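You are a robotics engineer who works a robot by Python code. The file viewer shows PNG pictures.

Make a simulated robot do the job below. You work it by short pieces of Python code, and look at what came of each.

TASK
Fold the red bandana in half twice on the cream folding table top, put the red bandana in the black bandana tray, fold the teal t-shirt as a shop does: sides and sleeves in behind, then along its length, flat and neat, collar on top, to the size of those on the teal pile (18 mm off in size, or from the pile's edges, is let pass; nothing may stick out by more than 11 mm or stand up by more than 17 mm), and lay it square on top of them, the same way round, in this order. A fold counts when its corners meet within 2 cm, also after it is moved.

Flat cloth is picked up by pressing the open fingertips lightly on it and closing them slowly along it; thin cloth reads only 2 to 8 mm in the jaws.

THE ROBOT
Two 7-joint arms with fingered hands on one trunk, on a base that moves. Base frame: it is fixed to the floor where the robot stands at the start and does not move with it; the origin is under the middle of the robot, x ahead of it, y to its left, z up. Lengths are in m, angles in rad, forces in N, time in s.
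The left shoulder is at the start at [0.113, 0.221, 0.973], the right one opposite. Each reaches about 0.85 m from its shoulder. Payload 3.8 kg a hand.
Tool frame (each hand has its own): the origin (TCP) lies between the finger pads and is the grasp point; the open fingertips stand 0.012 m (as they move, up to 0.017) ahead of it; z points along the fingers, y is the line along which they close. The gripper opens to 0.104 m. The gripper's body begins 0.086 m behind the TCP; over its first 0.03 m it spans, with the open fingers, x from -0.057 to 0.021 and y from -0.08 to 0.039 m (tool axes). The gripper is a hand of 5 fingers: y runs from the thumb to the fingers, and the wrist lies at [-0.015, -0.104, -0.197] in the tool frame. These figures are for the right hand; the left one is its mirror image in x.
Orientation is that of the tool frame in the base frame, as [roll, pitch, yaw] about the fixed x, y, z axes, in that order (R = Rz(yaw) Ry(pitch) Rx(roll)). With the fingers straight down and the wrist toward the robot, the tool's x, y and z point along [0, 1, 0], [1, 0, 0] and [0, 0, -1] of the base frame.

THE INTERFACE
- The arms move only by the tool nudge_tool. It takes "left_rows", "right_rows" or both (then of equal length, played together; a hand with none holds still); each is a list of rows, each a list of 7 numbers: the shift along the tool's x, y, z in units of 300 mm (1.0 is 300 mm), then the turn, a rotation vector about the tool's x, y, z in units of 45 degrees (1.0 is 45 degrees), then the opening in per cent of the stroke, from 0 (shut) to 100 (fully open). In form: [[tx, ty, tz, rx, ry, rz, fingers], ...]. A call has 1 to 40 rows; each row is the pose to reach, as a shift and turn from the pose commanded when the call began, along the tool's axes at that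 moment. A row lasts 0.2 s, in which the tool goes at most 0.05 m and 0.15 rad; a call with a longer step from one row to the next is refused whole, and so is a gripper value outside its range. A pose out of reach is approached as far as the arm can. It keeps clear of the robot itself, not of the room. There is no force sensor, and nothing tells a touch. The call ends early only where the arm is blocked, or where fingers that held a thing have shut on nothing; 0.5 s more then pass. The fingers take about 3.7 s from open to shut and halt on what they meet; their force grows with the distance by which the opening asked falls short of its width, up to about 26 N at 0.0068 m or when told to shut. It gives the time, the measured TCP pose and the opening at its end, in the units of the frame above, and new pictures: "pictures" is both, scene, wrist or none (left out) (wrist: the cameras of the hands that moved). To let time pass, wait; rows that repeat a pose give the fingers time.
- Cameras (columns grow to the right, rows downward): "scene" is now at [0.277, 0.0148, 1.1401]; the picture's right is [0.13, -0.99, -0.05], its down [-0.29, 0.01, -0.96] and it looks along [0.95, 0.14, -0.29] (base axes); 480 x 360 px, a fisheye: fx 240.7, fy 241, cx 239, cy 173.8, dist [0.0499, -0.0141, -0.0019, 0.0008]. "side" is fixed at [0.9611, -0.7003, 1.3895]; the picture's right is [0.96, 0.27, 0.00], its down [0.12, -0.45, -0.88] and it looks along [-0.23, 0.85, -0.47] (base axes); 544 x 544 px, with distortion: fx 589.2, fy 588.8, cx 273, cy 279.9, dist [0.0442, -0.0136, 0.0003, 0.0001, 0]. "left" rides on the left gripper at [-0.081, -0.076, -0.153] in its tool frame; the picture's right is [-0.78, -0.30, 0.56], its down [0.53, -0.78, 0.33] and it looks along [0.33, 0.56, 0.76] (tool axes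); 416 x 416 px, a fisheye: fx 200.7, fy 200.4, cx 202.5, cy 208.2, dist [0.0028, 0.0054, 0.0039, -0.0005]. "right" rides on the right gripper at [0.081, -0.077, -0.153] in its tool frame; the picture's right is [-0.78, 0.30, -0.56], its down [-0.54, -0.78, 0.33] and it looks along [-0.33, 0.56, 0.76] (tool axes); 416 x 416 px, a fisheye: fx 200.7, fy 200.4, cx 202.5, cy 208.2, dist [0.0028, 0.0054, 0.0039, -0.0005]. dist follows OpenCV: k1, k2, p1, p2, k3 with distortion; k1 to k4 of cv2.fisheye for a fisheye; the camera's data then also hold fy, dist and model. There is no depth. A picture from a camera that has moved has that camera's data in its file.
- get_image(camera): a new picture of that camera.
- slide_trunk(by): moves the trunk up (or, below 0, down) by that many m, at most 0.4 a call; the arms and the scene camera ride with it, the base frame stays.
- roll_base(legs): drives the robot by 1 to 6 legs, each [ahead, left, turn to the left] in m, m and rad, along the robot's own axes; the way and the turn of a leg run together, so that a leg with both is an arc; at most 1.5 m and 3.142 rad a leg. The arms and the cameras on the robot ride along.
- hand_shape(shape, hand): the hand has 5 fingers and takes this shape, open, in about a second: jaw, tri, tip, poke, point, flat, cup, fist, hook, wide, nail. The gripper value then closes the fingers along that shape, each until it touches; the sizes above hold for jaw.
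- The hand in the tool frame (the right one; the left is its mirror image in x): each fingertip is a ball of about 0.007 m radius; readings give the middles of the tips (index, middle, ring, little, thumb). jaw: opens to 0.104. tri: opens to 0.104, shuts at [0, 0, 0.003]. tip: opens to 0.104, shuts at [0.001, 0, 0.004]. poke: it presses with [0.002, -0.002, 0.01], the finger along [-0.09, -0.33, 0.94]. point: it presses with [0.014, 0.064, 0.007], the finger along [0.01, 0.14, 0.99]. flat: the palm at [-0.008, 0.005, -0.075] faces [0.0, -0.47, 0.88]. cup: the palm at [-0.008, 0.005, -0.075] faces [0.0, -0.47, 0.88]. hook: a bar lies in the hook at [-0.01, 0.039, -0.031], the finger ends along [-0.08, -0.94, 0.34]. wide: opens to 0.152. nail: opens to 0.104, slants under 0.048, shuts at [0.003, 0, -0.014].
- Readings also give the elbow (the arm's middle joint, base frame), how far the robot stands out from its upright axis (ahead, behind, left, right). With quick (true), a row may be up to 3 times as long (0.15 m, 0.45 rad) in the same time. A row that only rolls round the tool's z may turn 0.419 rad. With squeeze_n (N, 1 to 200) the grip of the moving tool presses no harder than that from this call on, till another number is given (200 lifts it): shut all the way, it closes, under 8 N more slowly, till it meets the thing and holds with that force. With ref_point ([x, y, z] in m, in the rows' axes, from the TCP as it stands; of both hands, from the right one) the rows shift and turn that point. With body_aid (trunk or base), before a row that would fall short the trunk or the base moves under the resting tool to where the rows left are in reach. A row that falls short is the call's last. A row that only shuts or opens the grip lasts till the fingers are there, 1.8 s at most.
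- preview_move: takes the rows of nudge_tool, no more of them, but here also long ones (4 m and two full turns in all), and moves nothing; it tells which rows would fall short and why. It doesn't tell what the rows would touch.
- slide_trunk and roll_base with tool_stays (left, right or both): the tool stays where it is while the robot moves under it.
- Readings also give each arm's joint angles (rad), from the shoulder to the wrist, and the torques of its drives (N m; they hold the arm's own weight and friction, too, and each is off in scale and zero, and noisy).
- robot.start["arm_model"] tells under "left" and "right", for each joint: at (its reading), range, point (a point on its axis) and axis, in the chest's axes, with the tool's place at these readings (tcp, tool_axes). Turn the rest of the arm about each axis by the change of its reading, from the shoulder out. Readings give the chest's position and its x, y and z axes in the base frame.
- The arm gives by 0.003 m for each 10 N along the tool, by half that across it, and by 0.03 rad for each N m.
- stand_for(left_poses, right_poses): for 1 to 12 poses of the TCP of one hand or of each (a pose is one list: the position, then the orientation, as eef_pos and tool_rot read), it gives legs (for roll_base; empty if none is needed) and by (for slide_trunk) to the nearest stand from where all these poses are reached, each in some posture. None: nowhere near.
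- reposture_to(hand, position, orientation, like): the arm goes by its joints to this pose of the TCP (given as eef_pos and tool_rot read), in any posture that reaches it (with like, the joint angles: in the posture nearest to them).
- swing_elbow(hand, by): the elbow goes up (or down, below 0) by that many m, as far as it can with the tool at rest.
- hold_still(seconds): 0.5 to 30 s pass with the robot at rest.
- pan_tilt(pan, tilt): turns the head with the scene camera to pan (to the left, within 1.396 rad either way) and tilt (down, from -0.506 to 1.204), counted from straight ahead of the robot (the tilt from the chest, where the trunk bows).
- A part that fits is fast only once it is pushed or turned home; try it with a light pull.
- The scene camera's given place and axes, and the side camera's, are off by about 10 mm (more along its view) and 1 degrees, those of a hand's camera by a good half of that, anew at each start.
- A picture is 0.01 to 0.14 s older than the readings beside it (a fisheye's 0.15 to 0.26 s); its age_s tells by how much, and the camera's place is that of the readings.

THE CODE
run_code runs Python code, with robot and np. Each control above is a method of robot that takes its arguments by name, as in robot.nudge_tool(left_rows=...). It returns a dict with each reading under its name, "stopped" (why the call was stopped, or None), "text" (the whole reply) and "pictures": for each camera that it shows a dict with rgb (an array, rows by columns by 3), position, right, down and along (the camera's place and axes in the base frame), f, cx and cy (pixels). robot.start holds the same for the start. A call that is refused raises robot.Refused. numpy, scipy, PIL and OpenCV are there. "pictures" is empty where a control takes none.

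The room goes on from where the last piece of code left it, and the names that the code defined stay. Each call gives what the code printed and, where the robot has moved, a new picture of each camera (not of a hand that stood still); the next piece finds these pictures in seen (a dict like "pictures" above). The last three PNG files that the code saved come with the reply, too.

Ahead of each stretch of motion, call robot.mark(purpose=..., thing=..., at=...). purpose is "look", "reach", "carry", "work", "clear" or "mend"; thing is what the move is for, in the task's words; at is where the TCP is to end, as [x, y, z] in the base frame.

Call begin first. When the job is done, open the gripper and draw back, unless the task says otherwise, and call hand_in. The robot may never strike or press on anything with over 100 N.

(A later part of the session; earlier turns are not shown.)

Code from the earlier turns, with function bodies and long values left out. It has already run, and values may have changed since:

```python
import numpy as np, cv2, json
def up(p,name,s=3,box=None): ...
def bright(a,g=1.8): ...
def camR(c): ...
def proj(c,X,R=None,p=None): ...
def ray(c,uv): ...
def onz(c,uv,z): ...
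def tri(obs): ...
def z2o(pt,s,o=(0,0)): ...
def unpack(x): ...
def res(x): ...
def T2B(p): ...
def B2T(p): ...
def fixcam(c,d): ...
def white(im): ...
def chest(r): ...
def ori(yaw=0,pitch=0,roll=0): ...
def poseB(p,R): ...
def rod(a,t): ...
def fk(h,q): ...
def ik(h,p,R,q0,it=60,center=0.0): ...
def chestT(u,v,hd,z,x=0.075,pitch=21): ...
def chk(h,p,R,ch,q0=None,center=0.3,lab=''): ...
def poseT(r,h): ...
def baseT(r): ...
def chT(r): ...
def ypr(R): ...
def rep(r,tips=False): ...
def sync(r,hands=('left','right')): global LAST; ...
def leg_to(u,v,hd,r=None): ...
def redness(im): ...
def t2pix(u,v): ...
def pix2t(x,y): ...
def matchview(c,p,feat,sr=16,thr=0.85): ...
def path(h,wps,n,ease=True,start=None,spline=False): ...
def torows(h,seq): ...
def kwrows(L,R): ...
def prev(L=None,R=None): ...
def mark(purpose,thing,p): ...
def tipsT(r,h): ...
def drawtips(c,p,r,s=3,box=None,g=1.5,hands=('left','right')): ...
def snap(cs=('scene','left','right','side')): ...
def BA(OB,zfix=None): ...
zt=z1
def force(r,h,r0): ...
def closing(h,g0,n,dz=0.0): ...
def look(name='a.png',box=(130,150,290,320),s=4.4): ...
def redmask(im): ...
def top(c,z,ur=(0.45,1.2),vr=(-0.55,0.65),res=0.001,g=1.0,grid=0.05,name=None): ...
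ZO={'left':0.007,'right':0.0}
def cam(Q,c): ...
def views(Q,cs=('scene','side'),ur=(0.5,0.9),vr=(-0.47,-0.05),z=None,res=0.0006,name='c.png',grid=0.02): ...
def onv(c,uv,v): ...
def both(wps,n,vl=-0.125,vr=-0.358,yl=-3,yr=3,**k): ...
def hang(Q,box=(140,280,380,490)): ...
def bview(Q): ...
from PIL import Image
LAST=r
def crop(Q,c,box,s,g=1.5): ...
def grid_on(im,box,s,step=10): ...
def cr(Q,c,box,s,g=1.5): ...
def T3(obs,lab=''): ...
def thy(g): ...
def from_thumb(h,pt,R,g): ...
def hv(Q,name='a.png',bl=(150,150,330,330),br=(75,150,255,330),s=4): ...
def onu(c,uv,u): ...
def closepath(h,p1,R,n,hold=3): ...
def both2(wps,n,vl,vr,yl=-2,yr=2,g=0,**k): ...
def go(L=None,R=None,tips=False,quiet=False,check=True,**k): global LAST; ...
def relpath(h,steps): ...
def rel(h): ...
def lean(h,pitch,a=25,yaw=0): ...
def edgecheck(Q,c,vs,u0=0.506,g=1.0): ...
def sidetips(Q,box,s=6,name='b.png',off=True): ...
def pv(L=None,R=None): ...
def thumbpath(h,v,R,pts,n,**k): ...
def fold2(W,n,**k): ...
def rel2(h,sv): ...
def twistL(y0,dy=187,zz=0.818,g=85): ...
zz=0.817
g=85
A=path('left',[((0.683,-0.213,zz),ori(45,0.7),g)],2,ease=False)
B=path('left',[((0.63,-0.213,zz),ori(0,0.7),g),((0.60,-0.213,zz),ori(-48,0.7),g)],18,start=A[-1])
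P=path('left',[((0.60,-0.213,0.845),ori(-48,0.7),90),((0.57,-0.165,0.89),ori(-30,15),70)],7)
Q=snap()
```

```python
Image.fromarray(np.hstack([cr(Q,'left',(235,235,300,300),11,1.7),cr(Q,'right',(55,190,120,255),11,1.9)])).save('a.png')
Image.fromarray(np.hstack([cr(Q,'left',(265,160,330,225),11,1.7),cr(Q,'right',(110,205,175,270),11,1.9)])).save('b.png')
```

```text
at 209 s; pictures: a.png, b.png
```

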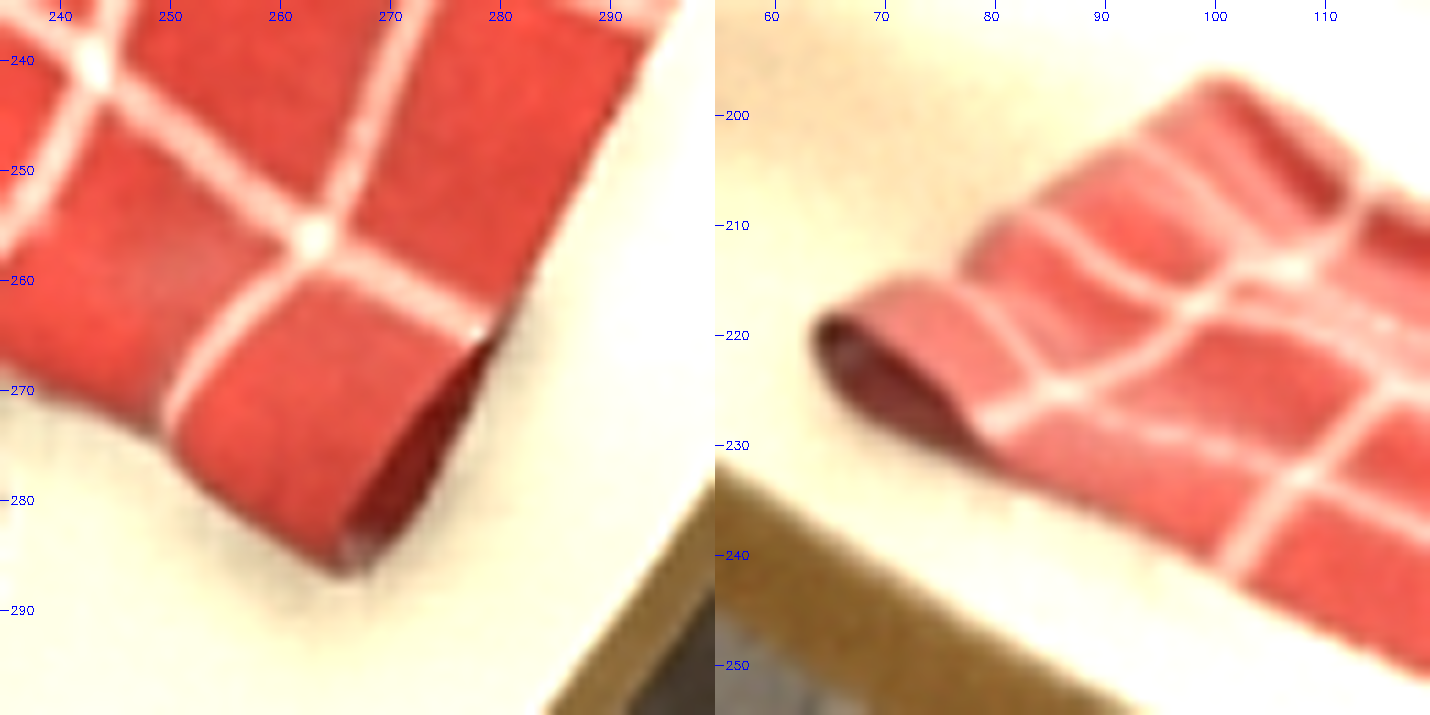

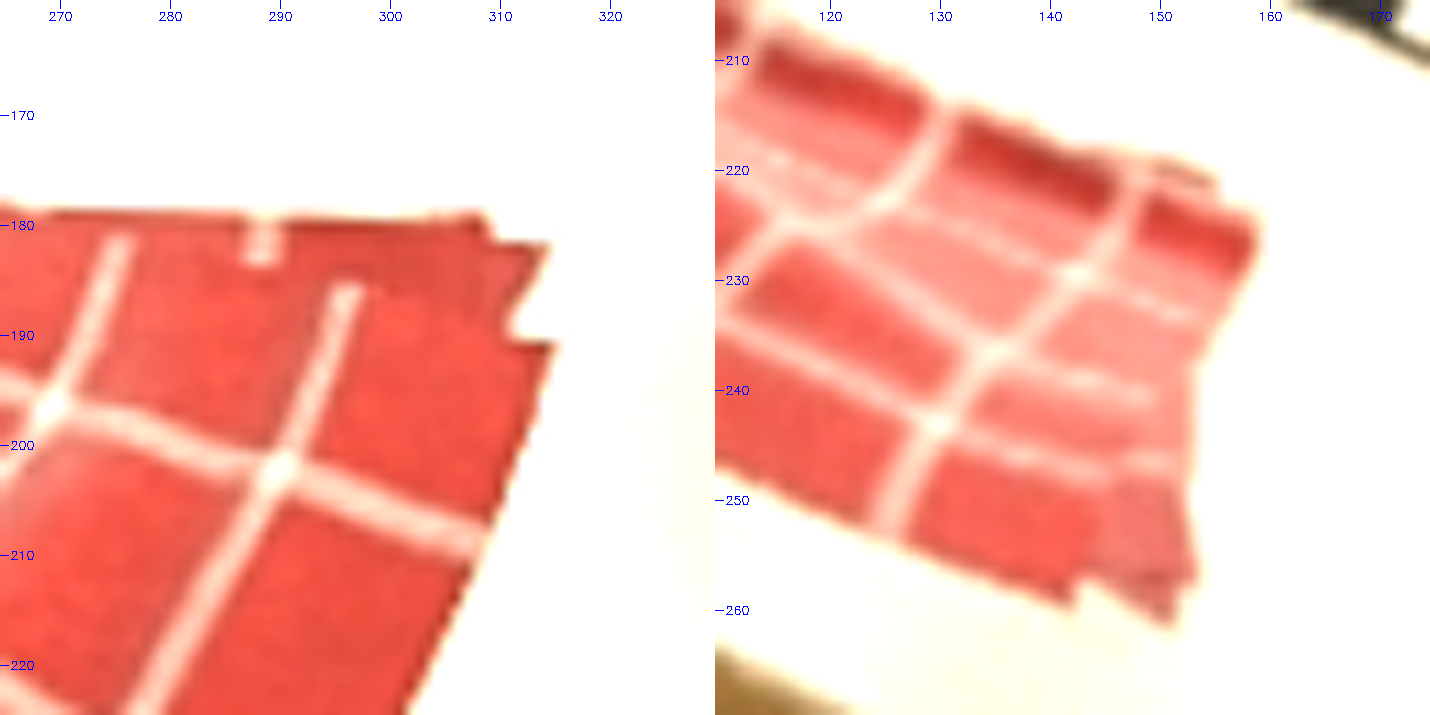

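```python
OFF={'left':np.zeros(3),'right':np.array([-0.006,0,-0.0035])}
Rp=ori(22,3)
p=from_thumb('left',(0.571,-0.301,0.828),Rp,72)
mark('mend','red bandana',p)
L_=path('left',[(p+np.array([-0.005,0.03,0.035]),ori(10,6),72),(p,Rp,72)],11)
R_=path('right',[((0.43,-0.385,0.85),lean('right',50,17),60)],6); R_+=[R_[-1]]*5
r=go(L_,R_,tips=True)
Q=snap()
def tipmarks(Q,c,h,box,s,g=1.7,zs=(0.803,)):
    im=cr(Q,c,box,s,g); cc=cam(Q,c)
    for x in tipsT(LAST,h):
        x=x-np.array([0,0,ZO[h]])-OFF[h]
        for z,col in [(x[2],(0,255,0))]+[(z,(0,0,255)) for z in zs]:
            p=proj(cc,T2B((x[0],x[1],z)))[0]; cv2.circle(im,(int((p[0]-box[0]+.5)*s),int((p[1]-box[1]+.5)*s)),4,col,-1)
    return im
Image.fromarray(tipmarks(Q,'left','left',(130,170,290,340),6)).save('a.png')
Image.fromarray(tipmarks(Q,'side','left',(115,345,265,455),7,2.6)).save('b.png')
views(Q,cs=('left','scene','side'),ur=(0.50,0.72),vr=(-0.34,-0.12),res=0.0004,z=zt+0.004)
print(tipsT(LAST,'left').round(4))
```

```text
t 211.8 stopped None base [ 0.051 -0.22   0.246] chest [ 0.041 -0.218  1.226]
  left [ 0.6121 -0.2846  0.8411] [21.9  2.9  0.1] dev [-0.8 -0.5  0.7] gap 0.0725 elb [ 0.34 -0.03  1.09] q [ 1.17 -0.02 -1.51  1.1   0.42 -1.43  1.63]
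    tips [[-0.0052, 0.0438, 0.0041], [0.0112, 0.0443, 0.0042], [0.028, 0.0455, -0.0004], [0.0438, 0.0443, -0.0134], [-0.0001, -0.0448, 0.0038]] tq [11.56, -3.14, 4.96, 2.49, -0.86, 0.02, 0.06]
  right [ 0.4298 -0.3851  0.8501] [-0.1 49.9 17.3] dev [-0.2 -0.1  0.1] gap 0.0609 elb [-0.09 -0.49  0.99] q [-0.66  0.16 -0.02  2.09 -0.53  0.23  0.81]
    tips [[0.0053, 0.0384, 0.0039], [-0.0116, 0.0383, 0.0041], [-0.028, 0.0392, 0.0001], [-0.0418, 0.0413, -0.0121], [0.0001, -0.0395, 0.0034]] tq [0.59, 2.79, 0.02, 6.55, 0.24, 1.48, -0.07]
[[ 0.6549 -0.273   0.8392]
 [ 0.6492 -0.2576  0.8392]
 [ 0.6438 -0.2417  0.8439]
 [ 0.6362 -0.2277  0.8568]
 [ 0.5708 -0.3013  0.835 ]]
at 212 s; pictures: scene, right, left, side, a.png, b.png, c.png
```

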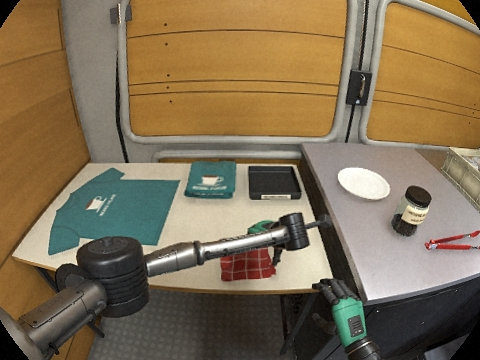

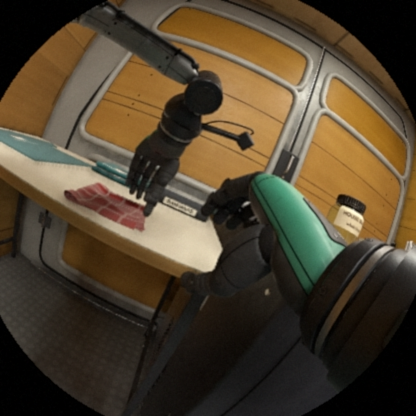

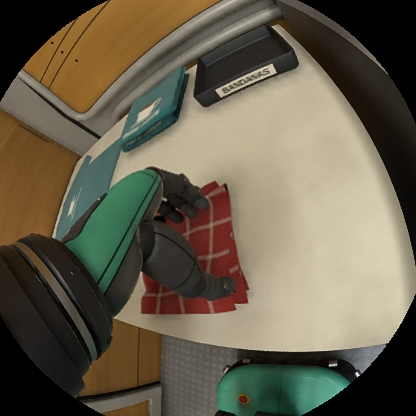

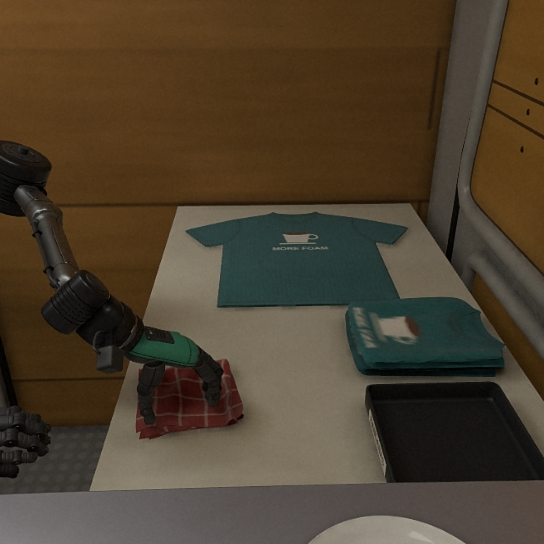

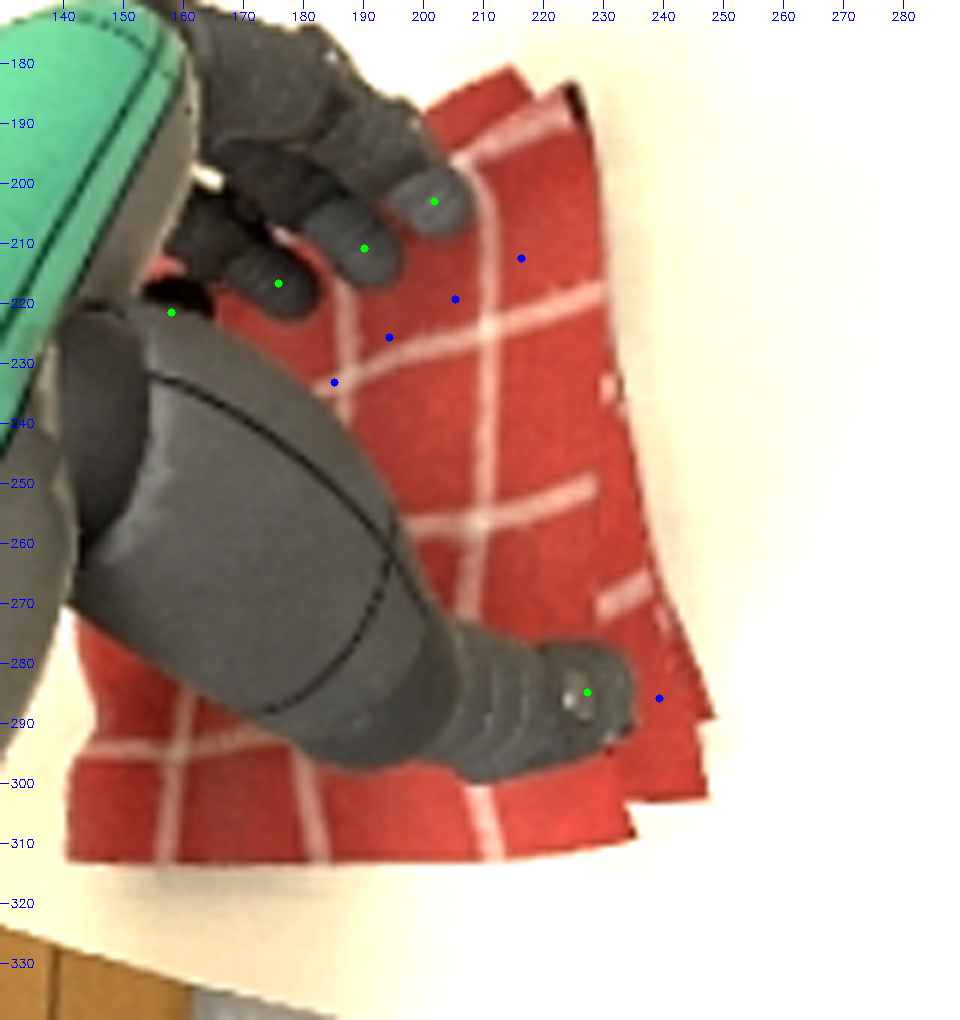

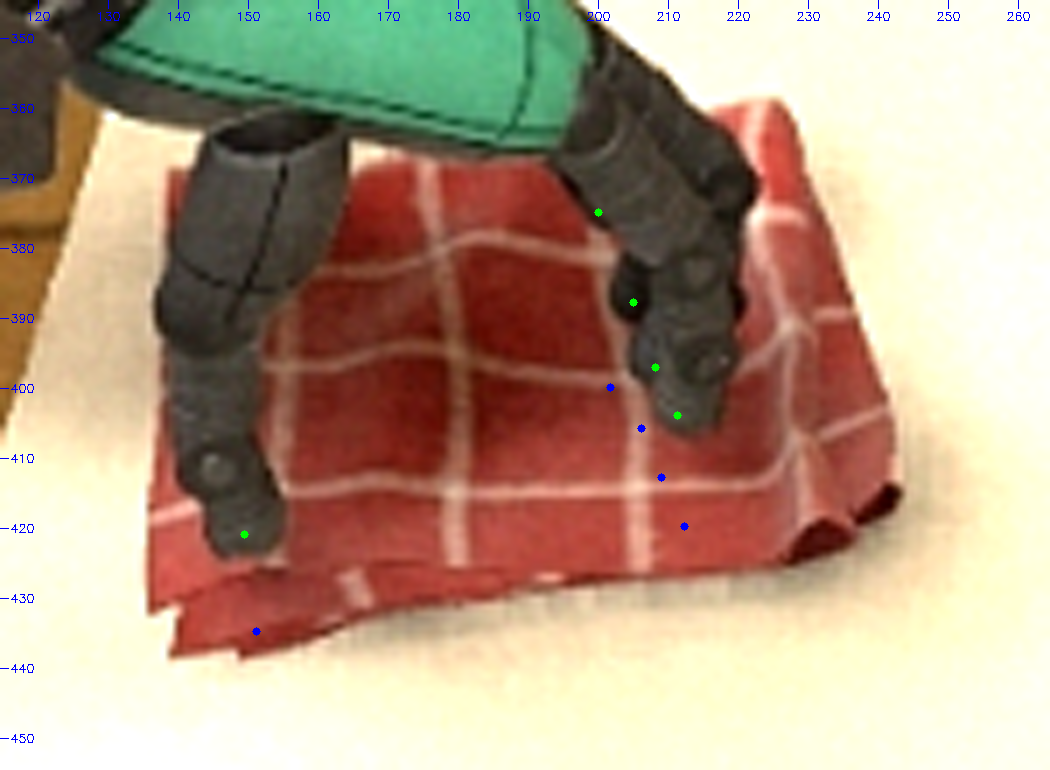

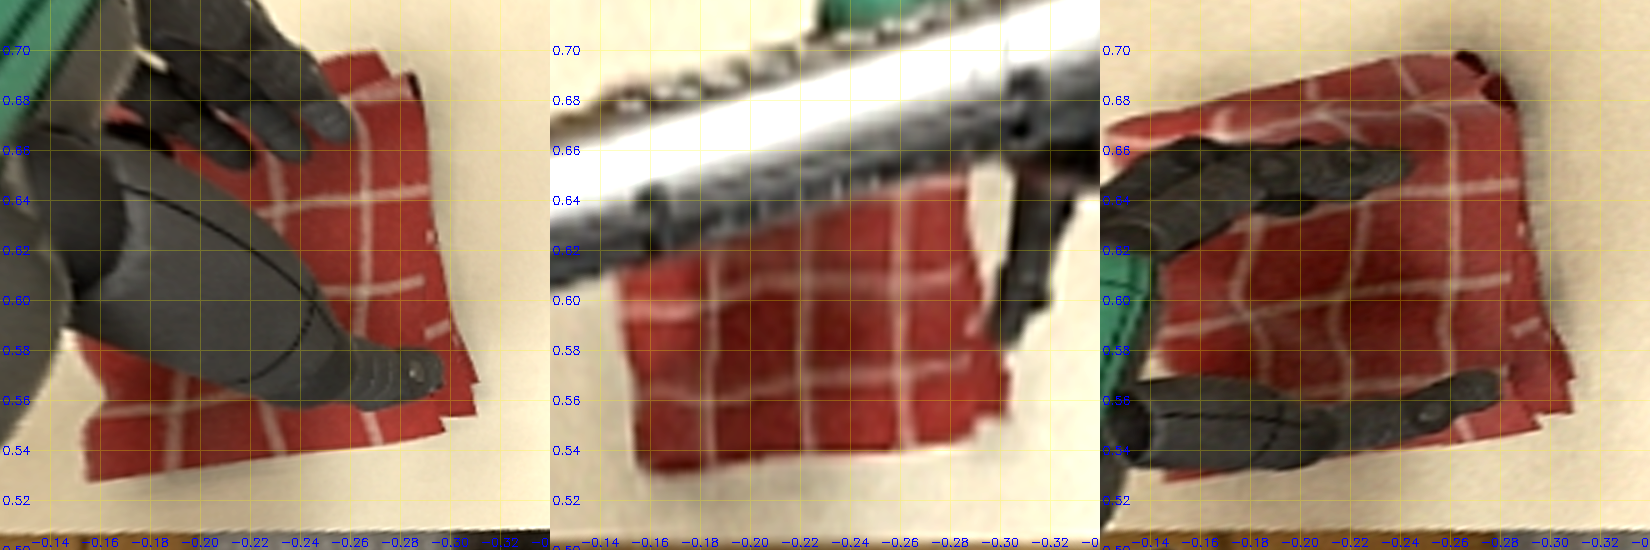

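```python
def pin_pose(th,yaw,pt,g,z):
    R=ori(yaw,pt); p=from_thumb('left',(th[0],th[1],0.81),R,g); p[2]=z; return p,R,g
th=(0.572,-0.3035)
A=path('left',[pin_pose(th,22,1.6,72,0.828),pin_pose(th,22,1.6,72,0.8168)],5)
B=[list(pin_pose(th,22-3.5*s,1.6,72+19*s,0.8168)) for s in np.linspace(0,1,7)[1:]]; B+=[B[-1]]*2
r=go(A+B,None,tips=True)
Q=snap()
Image.fromarray(tipmarks(Q,'left','left',(130,160,290,330),6,zs=())).save('a.png')
up(bright(Q['side']['rgb'],2.6),'b.png',7,(115,345,265,455))
views(Q,cs=('left','scene','side'),ur=(0.50,0.72),vr=(-0.34,-0.12),res=0.0004,z=zt+0.004)
```

```text
t 214.9 stopped None base [ 0.051 -0.22   0.246] chest [ 0.04  -0.218  1.226]
  left [ 0.6232 -0.2868  0.8195] [18.7  1.3 -0.3] dev [-1.2 -0.8  2.7] gap 0.0877 elb [ 0.34 -0.04  1.09] q [ 1.15 -0.04 -1.5   0.99  0.43 -1.31  1.55]
    tips [[-0.0065, 0.0449, 0.0052], [0.0105, 0.0487, 0.0037], [0.0268, 0.0467, -0.0005], [0.0427, 0.047, -0.0142], [0.0004, -0.0502, 0.0039]] tq [10.77, -2.06, 3.87, 1.81, -0.57, -0.13, -0.09]
  right [ 0.4293 -0.385   0.8503] [-0.1 49.9 17.3] dev [-0.7 -0.   0.3] gap 0.0609 elb [-0.09 -0.49  0.99] q [-0.66  0.16 -0.02  2.09 -0.53  0.23  0.81]
    tips [[0.0053, 0.0384, 0.0039], [-0.0116, 0.0383, 0.0041], [-0.028, 0.0392, 0.0001], [-0.0418, 0.0413, -0.0121], [0.0001, -0.0395, 0.0034]] tq [0.6, 1.83, -0.49, 6.65, 0.24, 1.48, -0.03]
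at 215 s; pictures: scene, left, side, a.png, b.png, c.png
```

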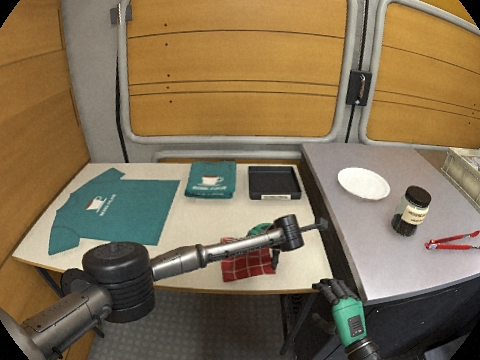

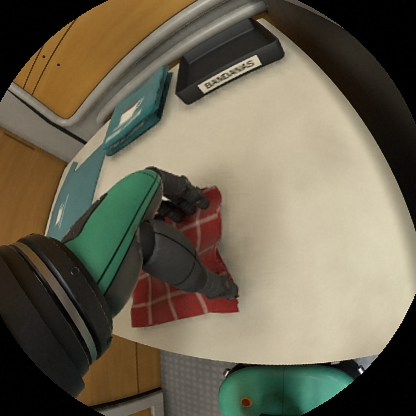

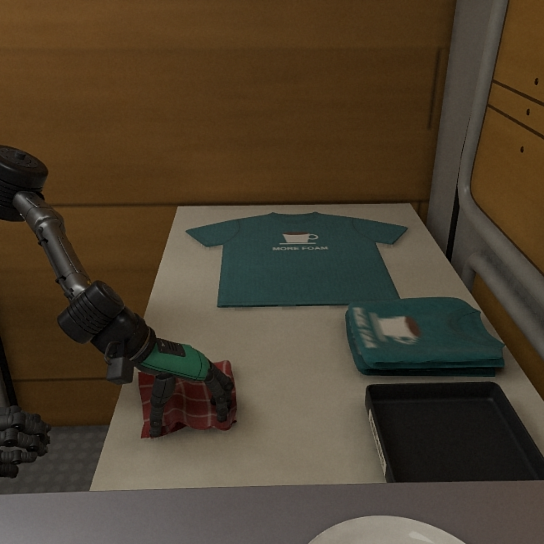

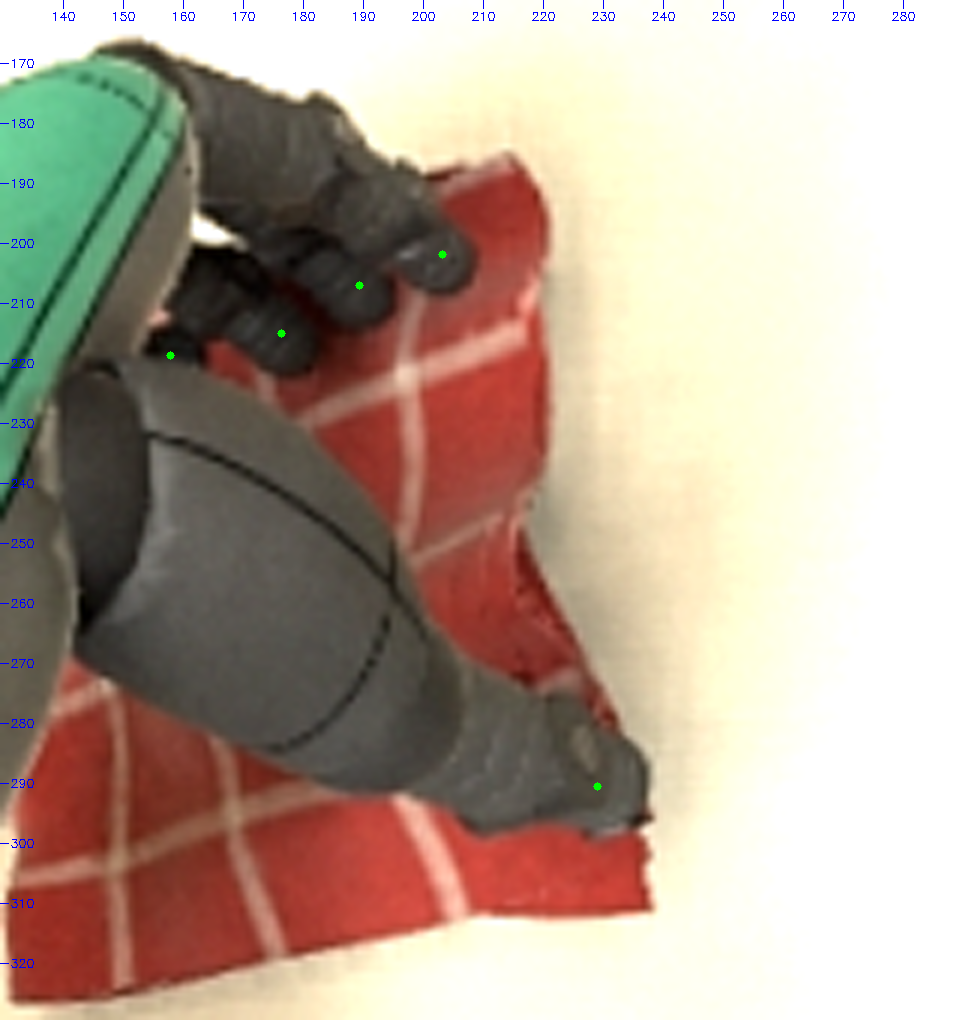

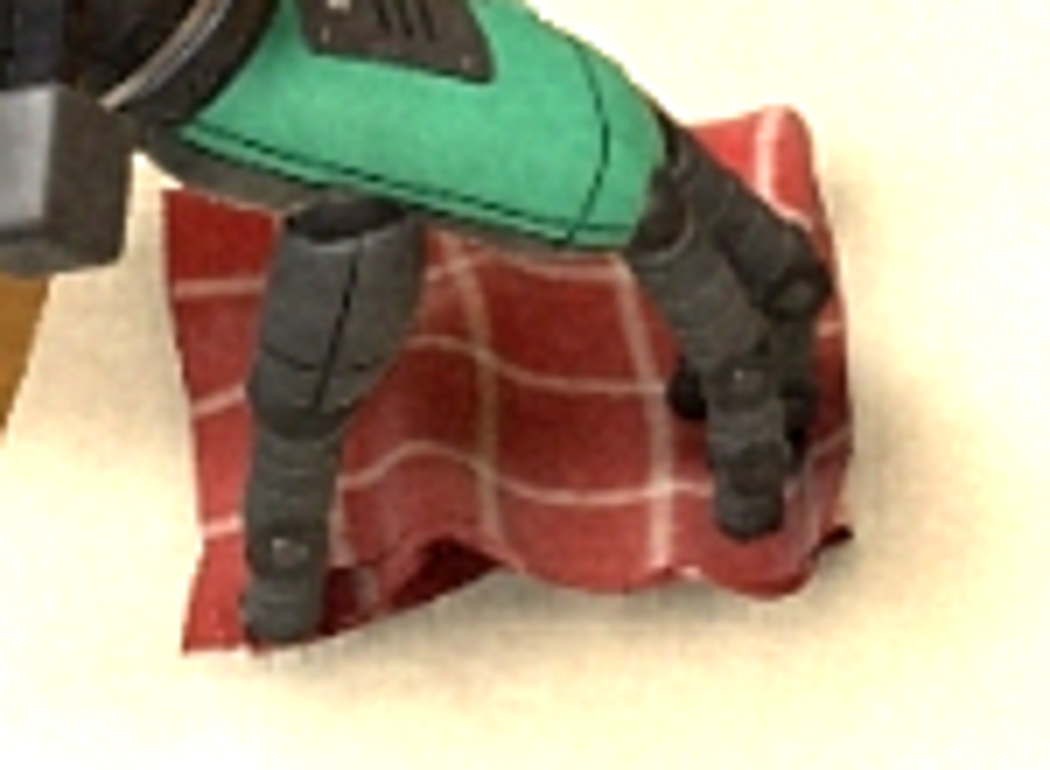

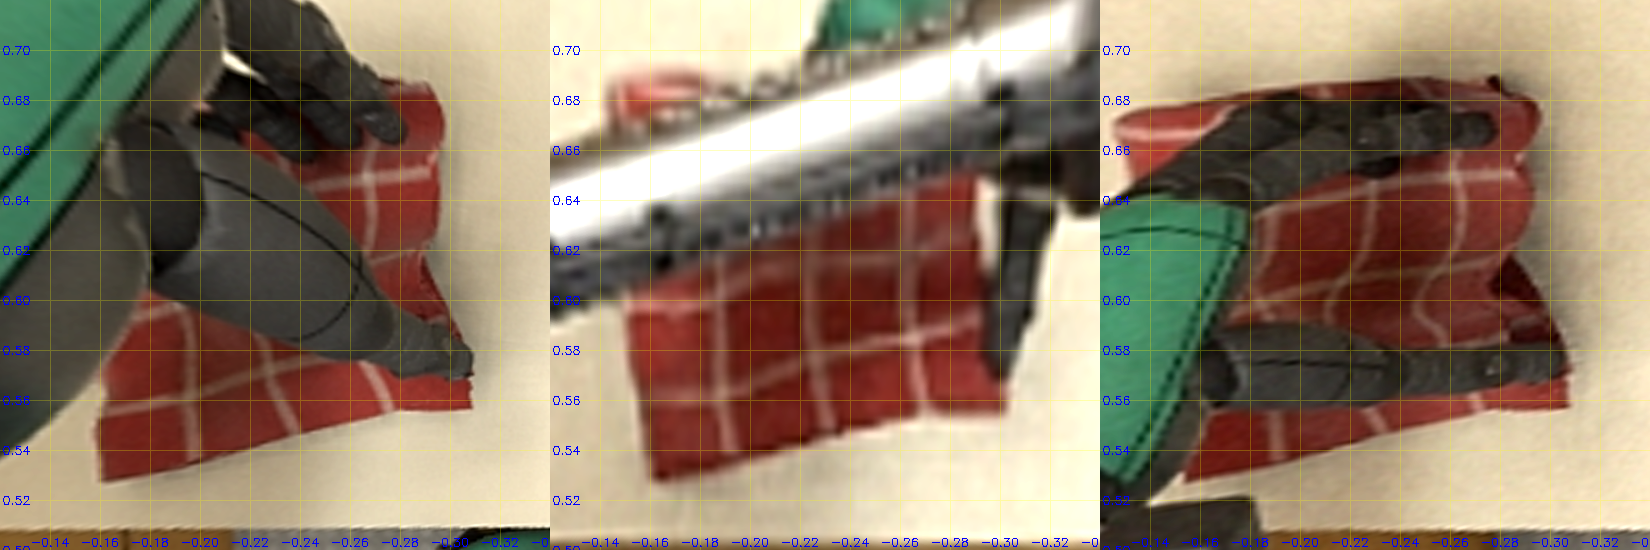

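```python
B=[list(pin_pose(th,18.5,1.6,91+9*s,0.8172)) for s in (0.35,0.7,1.0)]; B+=[B[-1]]*2
p,R,g=B[-1]
C=path('left',[(p+np.array([0,0,0.03]),R,100),((0.60,-0.235,0.885),ori(12,6),100)],7,start=B[-1])
r=go(B+C,None,tips=True)
Q=snap()
Image.fromarray(cr(Q,'left',(170,150,330,320),6,1.7)).save('a.png')
up(bright(Q['side']['rgb'],2.6),'b.png',7,(115,345,265,455))
views(Q,cs=('left','scene','side'),ur=(0.50,0.72),vr=(-0.34,-0.12),res=0.0004,z=zt+0.004)
```

```text
t 218.0 stopped None base [ 0.051 -0.22   0.246] chest [ 0.04  -0.217  1.226]
  left [ 0.5989 -0.2354  0.8859] [11.8  6.4 -0.2] dev [-1.1 -0.4  0.9] gap 0.0983 elb [0.35 0.06 1.11] q [ 1.23  0.28 -1.52  1.53  0.42 -1.43  1.55]
    tips [[-0.0058, 0.0564, 0.0027], [0.0114, 0.059, 0.0041], [0.0276, 0.0587, -0.0001], [0.0433, 0.0569, -0.0187], [-0.0004, -0.0594, 0.0005]] tq [11.43, -1.79, 6.84, 2.11, -0.76, -0.07, -0.01]
  right [ 0.4297 -0.3848  0.8501] [-0.1 49.9 17.3] dev [-0.3  0.2  0.1] gap 0.0609 elb [-0.09 -0.49  0.99] q [-0.66  0.16 -0.02  2.09 -0.52  0.23  0.81]
    tips [[0.0053, 0.0384, 0.0039], [-0.0116, 0.0383, 0.0041], [-0.028, 0.0392, 0.0001], [-0.0418, 0.0413, -0.0121], [0.0001, -0.0395, 0.0034]] tq [0.54, 1.24, -0.35, 7.01, 0.2, 1.34, -0.04]
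at 218 s; pictures: scene, left, side, a.png, b.png, c.png
```

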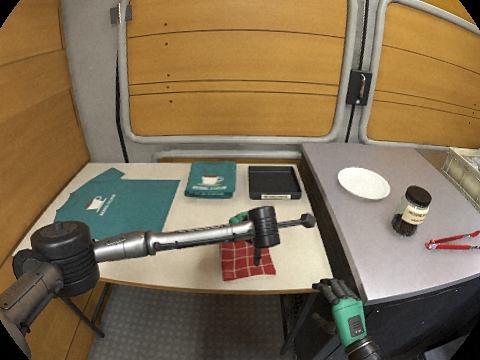

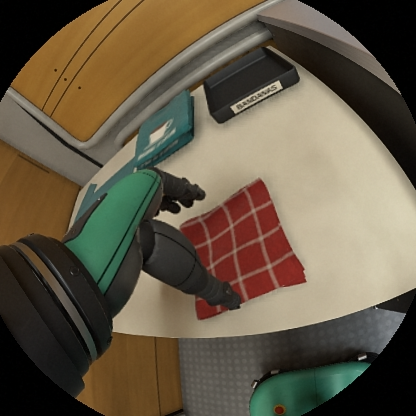

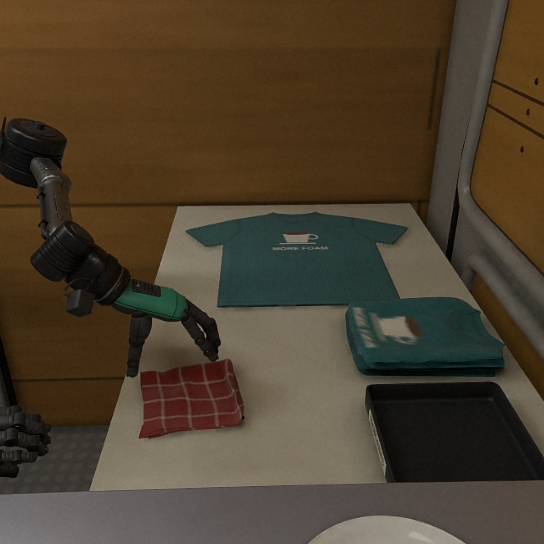

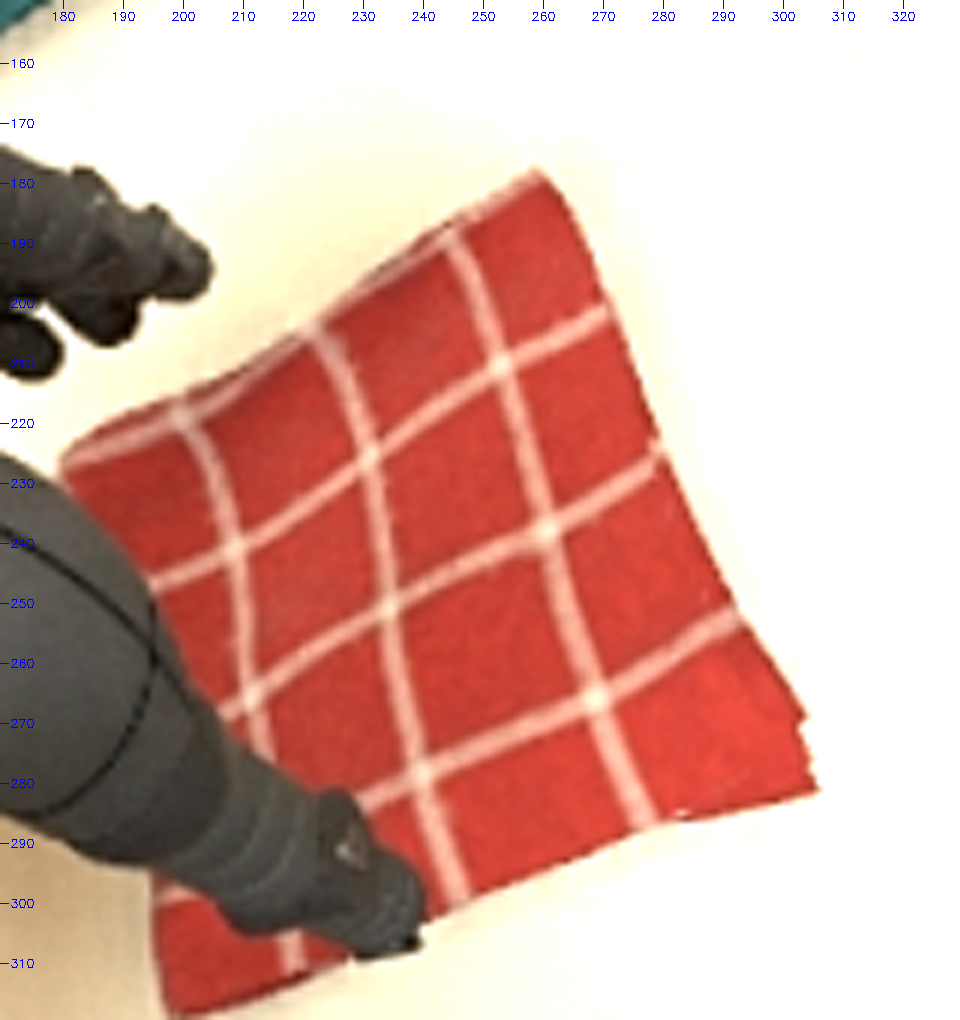

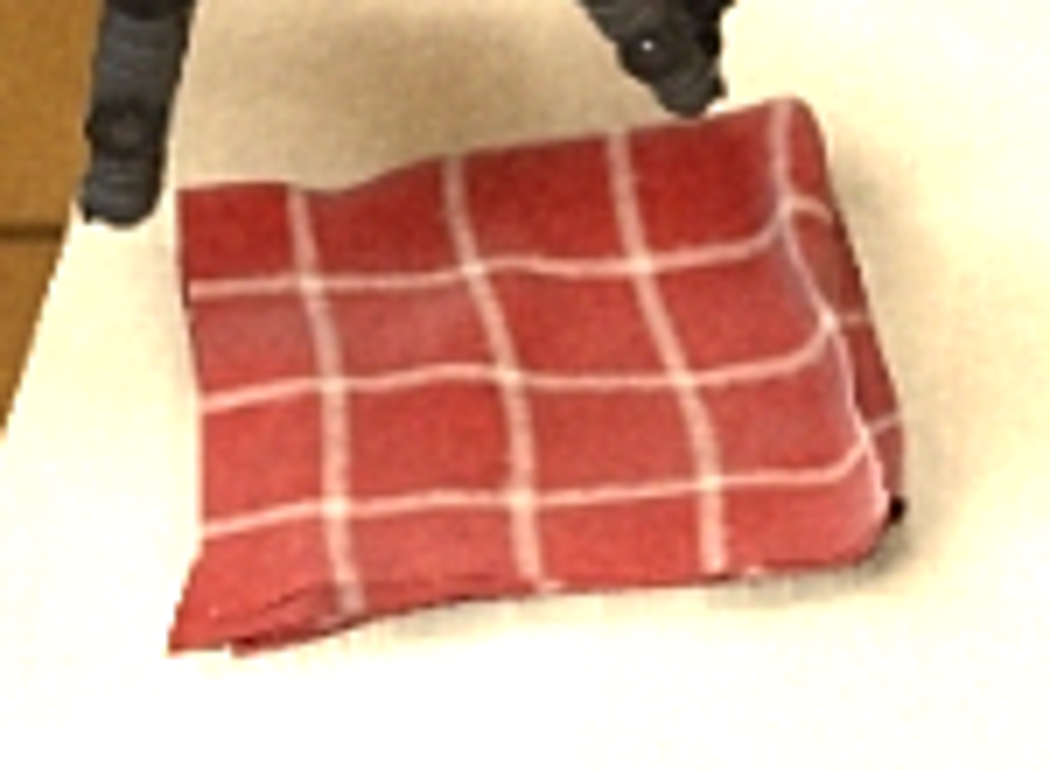

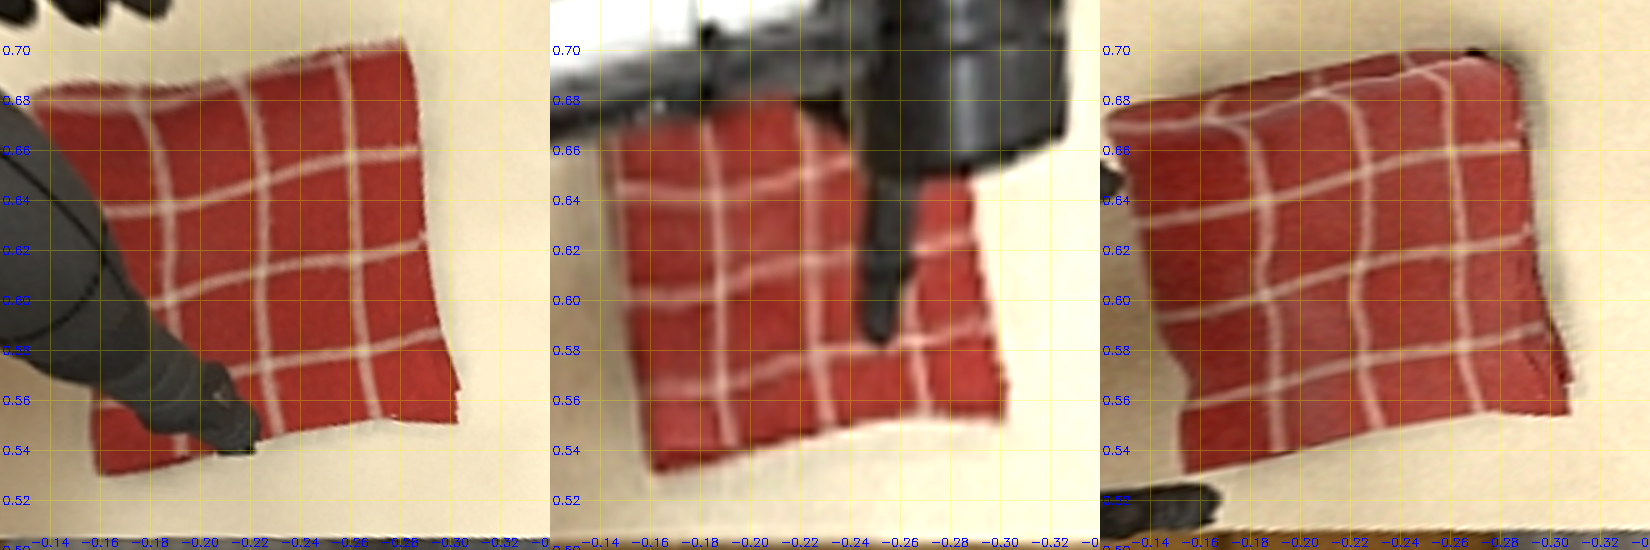

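```python
def from_tip(h,tip,pt,R):
    t=np.array(tip,float)*np.array([-1 if h=='left' else 1,1,1])
    return np.array(pt,float)-R@t
MID=(-0.011,0.059,0.004)
Ra,Rb=ori(9,-8),ori(0,-8)
pa=from_tip('left',MID,(0.600,-0.212,0.8138),Ra); pb=from_tip('left',MID,(0.527,-0.209,0.8138),Rb)
mark('carry','red bandana',pb)
A=path('left',[(pa+np.array([0.008,-0.002,0.025]),Ra,100),(pa,Ra,100)],7)
B=path('left',[(pb,Rb,100)],8,start=A[-1])
r=go(A+B,None,tips=True)
Q=snap()
Image.fromarray(np.hstack([cr(Q,'left',(150,130,330,310),4,1.7),cr(Q,'right',(20,130,200,310),4,1.9)])).save('a.png')
up(bright(Q['side']['rgb'],2.6),'b.png',6,(60,330,240,470))
views(Q,cs=('left','scene','side'),ur=(0.44,0.66),vr=(-0.34,-0.12),res=0.0004,z=zt+0.004)
```

```text
t 221.3 stopped None base [ 0.051 -0.22   0.246] chest [ 0.04  -0.217  1.225]
  left [ 0.4688 -0.22    0.8272] [ 0.  -7.8 -0. ] dev [-0.4  0.   1.2] gap 0.0983 elb [0.31 0.11 1.08] q [ 1.1   0.48 -1.57  1.86  0.53 -1.41  1.48]
    tips [[-0.0058, 0.0564, 0.0027], [0.0109, 0.0594, 0.004], [0.0276, 0.0587, -0.0001], [0.0433, 0.0569, -0.0187], [-0.0004, -0.0594, 0.0005]] tq [7.84, -1.42, 4.75, 2.68, -0.04, -0.03, 0.04]
  right [ 0.4296 -0.385   0.8502] [-0.1 49.9 17.3] dev [-0.4 -0.   0.2] gap 0.0609 elb [-0.09 -0.49  0.99] q [-0.66  0.16 -0.02  2.09 -0.52  0.23  0.81]
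    tips [[0.0053, 0.0384, 0.0039], [-0.0116, 0.0383, 0.0041], [-0.028, 0.0392, 0.0001], [-0.0418, 0.0413, -0.0121], [0.0001, -0.0395, 0.0034]] tq [0.38, 1.45, -0.4, 6.67, 0.18, 1.46, -0.03]
at 222 s; pictures: scene, left, side, a.png, b.png, c.png
```

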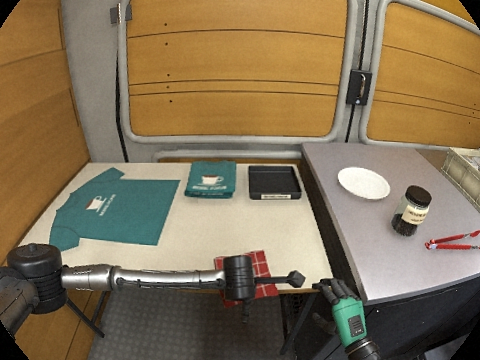

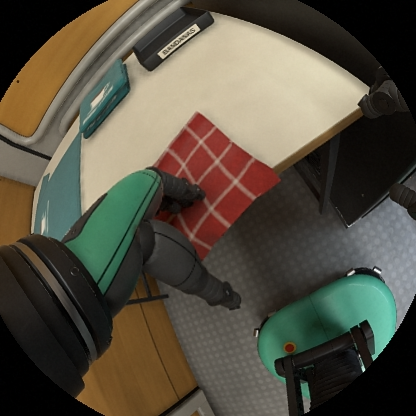

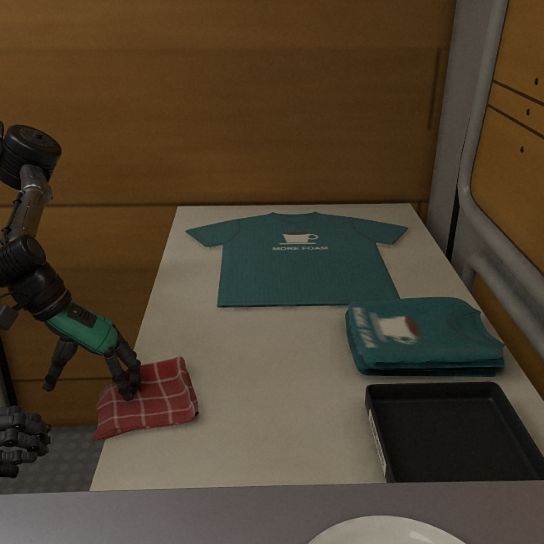

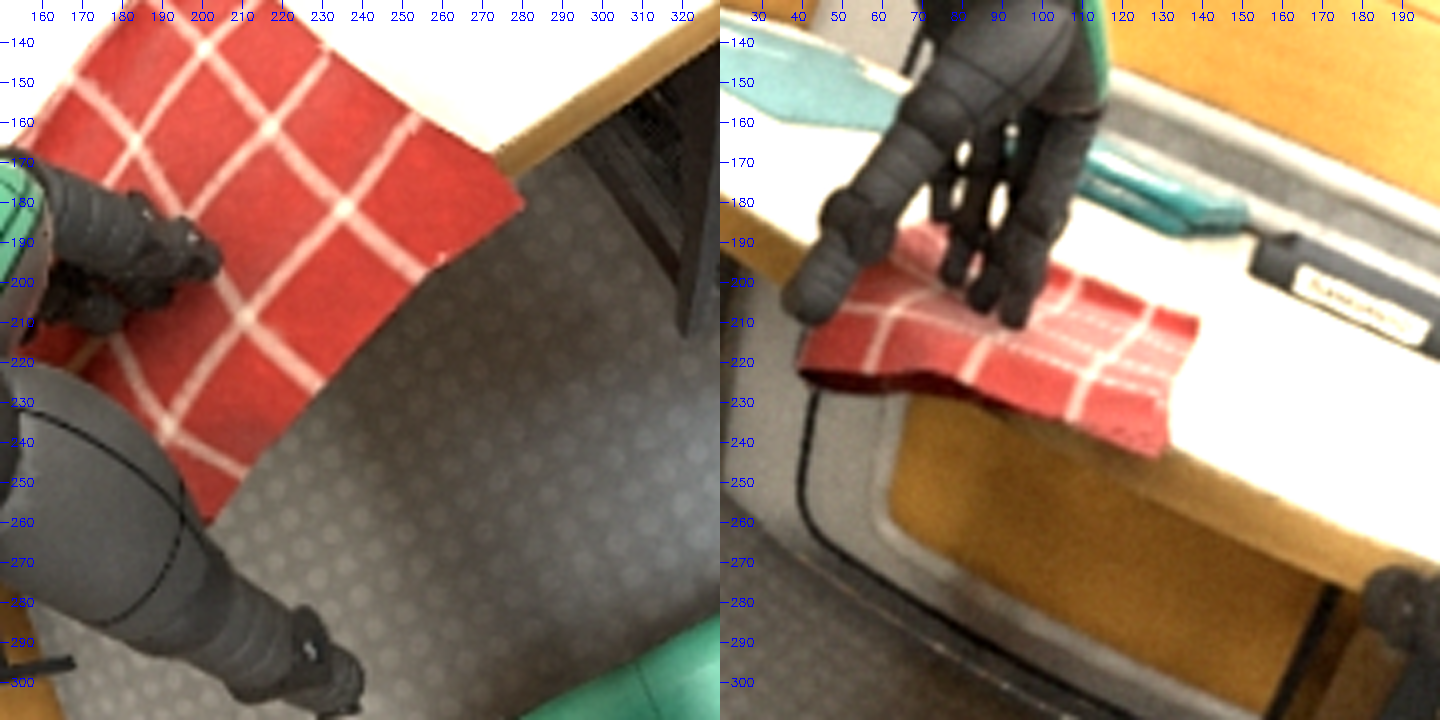

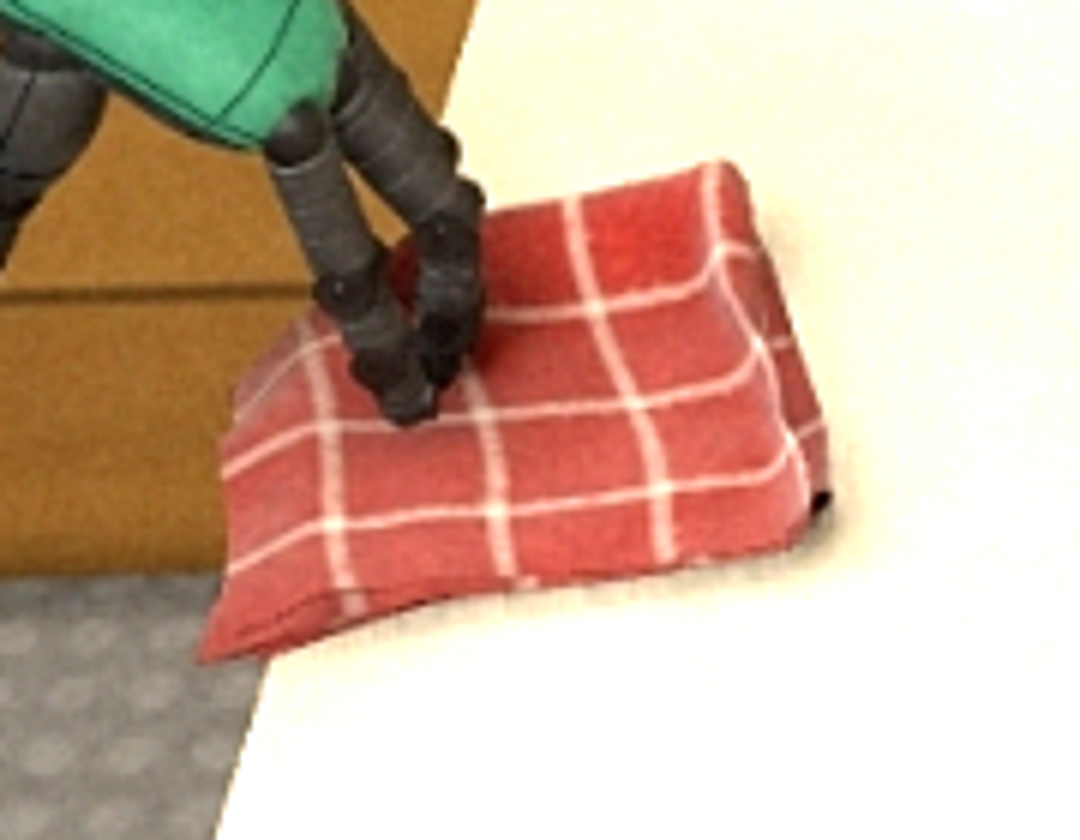

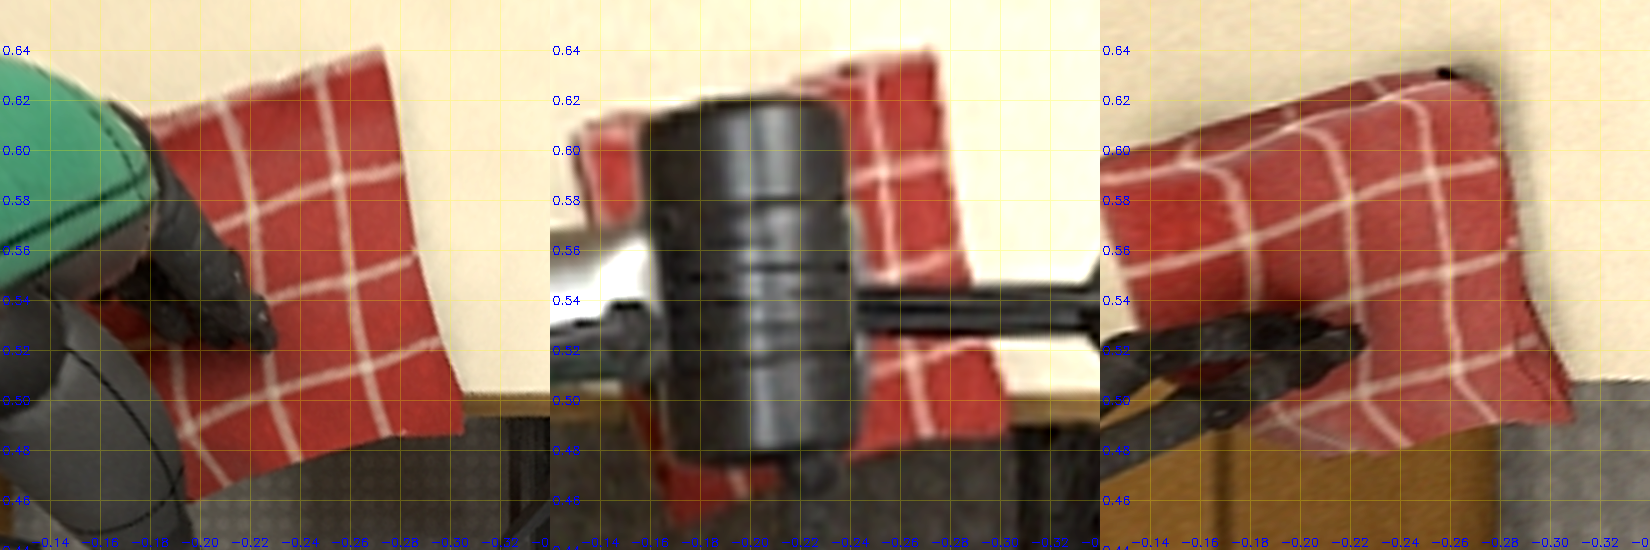

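```python
Rc=ori(-14,-8); pc=from_tip('left',MID,(0.523,-0.176,0.8135),Rc)
r=go(path('left',[(pc,Rc,100)],6),None,tips=True)
Q=snap()
Image.fromarray(np.hstack([cr(Q,'left',(150,130,330,310),4,1.7),cr(Q,'right',(0,130,180,310),4,1.9)])).save('a.png')
up(bright(Q['side']['rgb'],2.6),'b.png',6,(60,310,240,450))
views(Q,cs=('left','scene','side'),ur=(0.44,0.66),vr=(-0.31,-0.09),res=0.0004,z=zt+0.004)
```

```text
t 224.9 stopped None base [ 0.051 -0.22   0.246] chest [ 0.04  -0.218  1.225]
  left [ 0.4639 -0.172   0.8272] [-14.3  -7.7   0.1] dev [-0.3  0.6  1.5] gap 0.1029 elb [0.29 0.17 1.1 ] q [ 1.12  0.7  -1.59  1.98  0.58 -1.2   1.21]
    tips [[-0.0058, 0.0564, 0.0027], [0.0115, 0.0583, 0.0041], [0.0276, 0.0587, -0.0001], [0.0433, 0.0569, -0.0187], [-0.0004, -0.0594, 0.0005]] tq [8.68, 1.18, 5.91, 2.3, -0.26, 0.1, -0.03]
  right [ 0.4296 -0.385   0.8501] [-0.1 49.9 17.3] dev [-0.4 -0.   0.1] gap 0.0609 elb [-0.09 -0.49  0.99] q [-0.66  0.16 -0.02  2.09 -0.53  0.23  0.81]
    tips [[0.0053, 0.0384, 0.0039], [-0.0116, 0.0383, 0.0041], [-0.028, 0.0392, 0.0001], [-0.0418, 0.0413, -0.0121], [0.0001, -0.0395, 0.0034]] tq [0.36, 1.68, -0.19, 6.65, 0.21, 1.44, -0.05]
at 225 s; pictures: scene, left, side, a.png, b.png, c.png
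```

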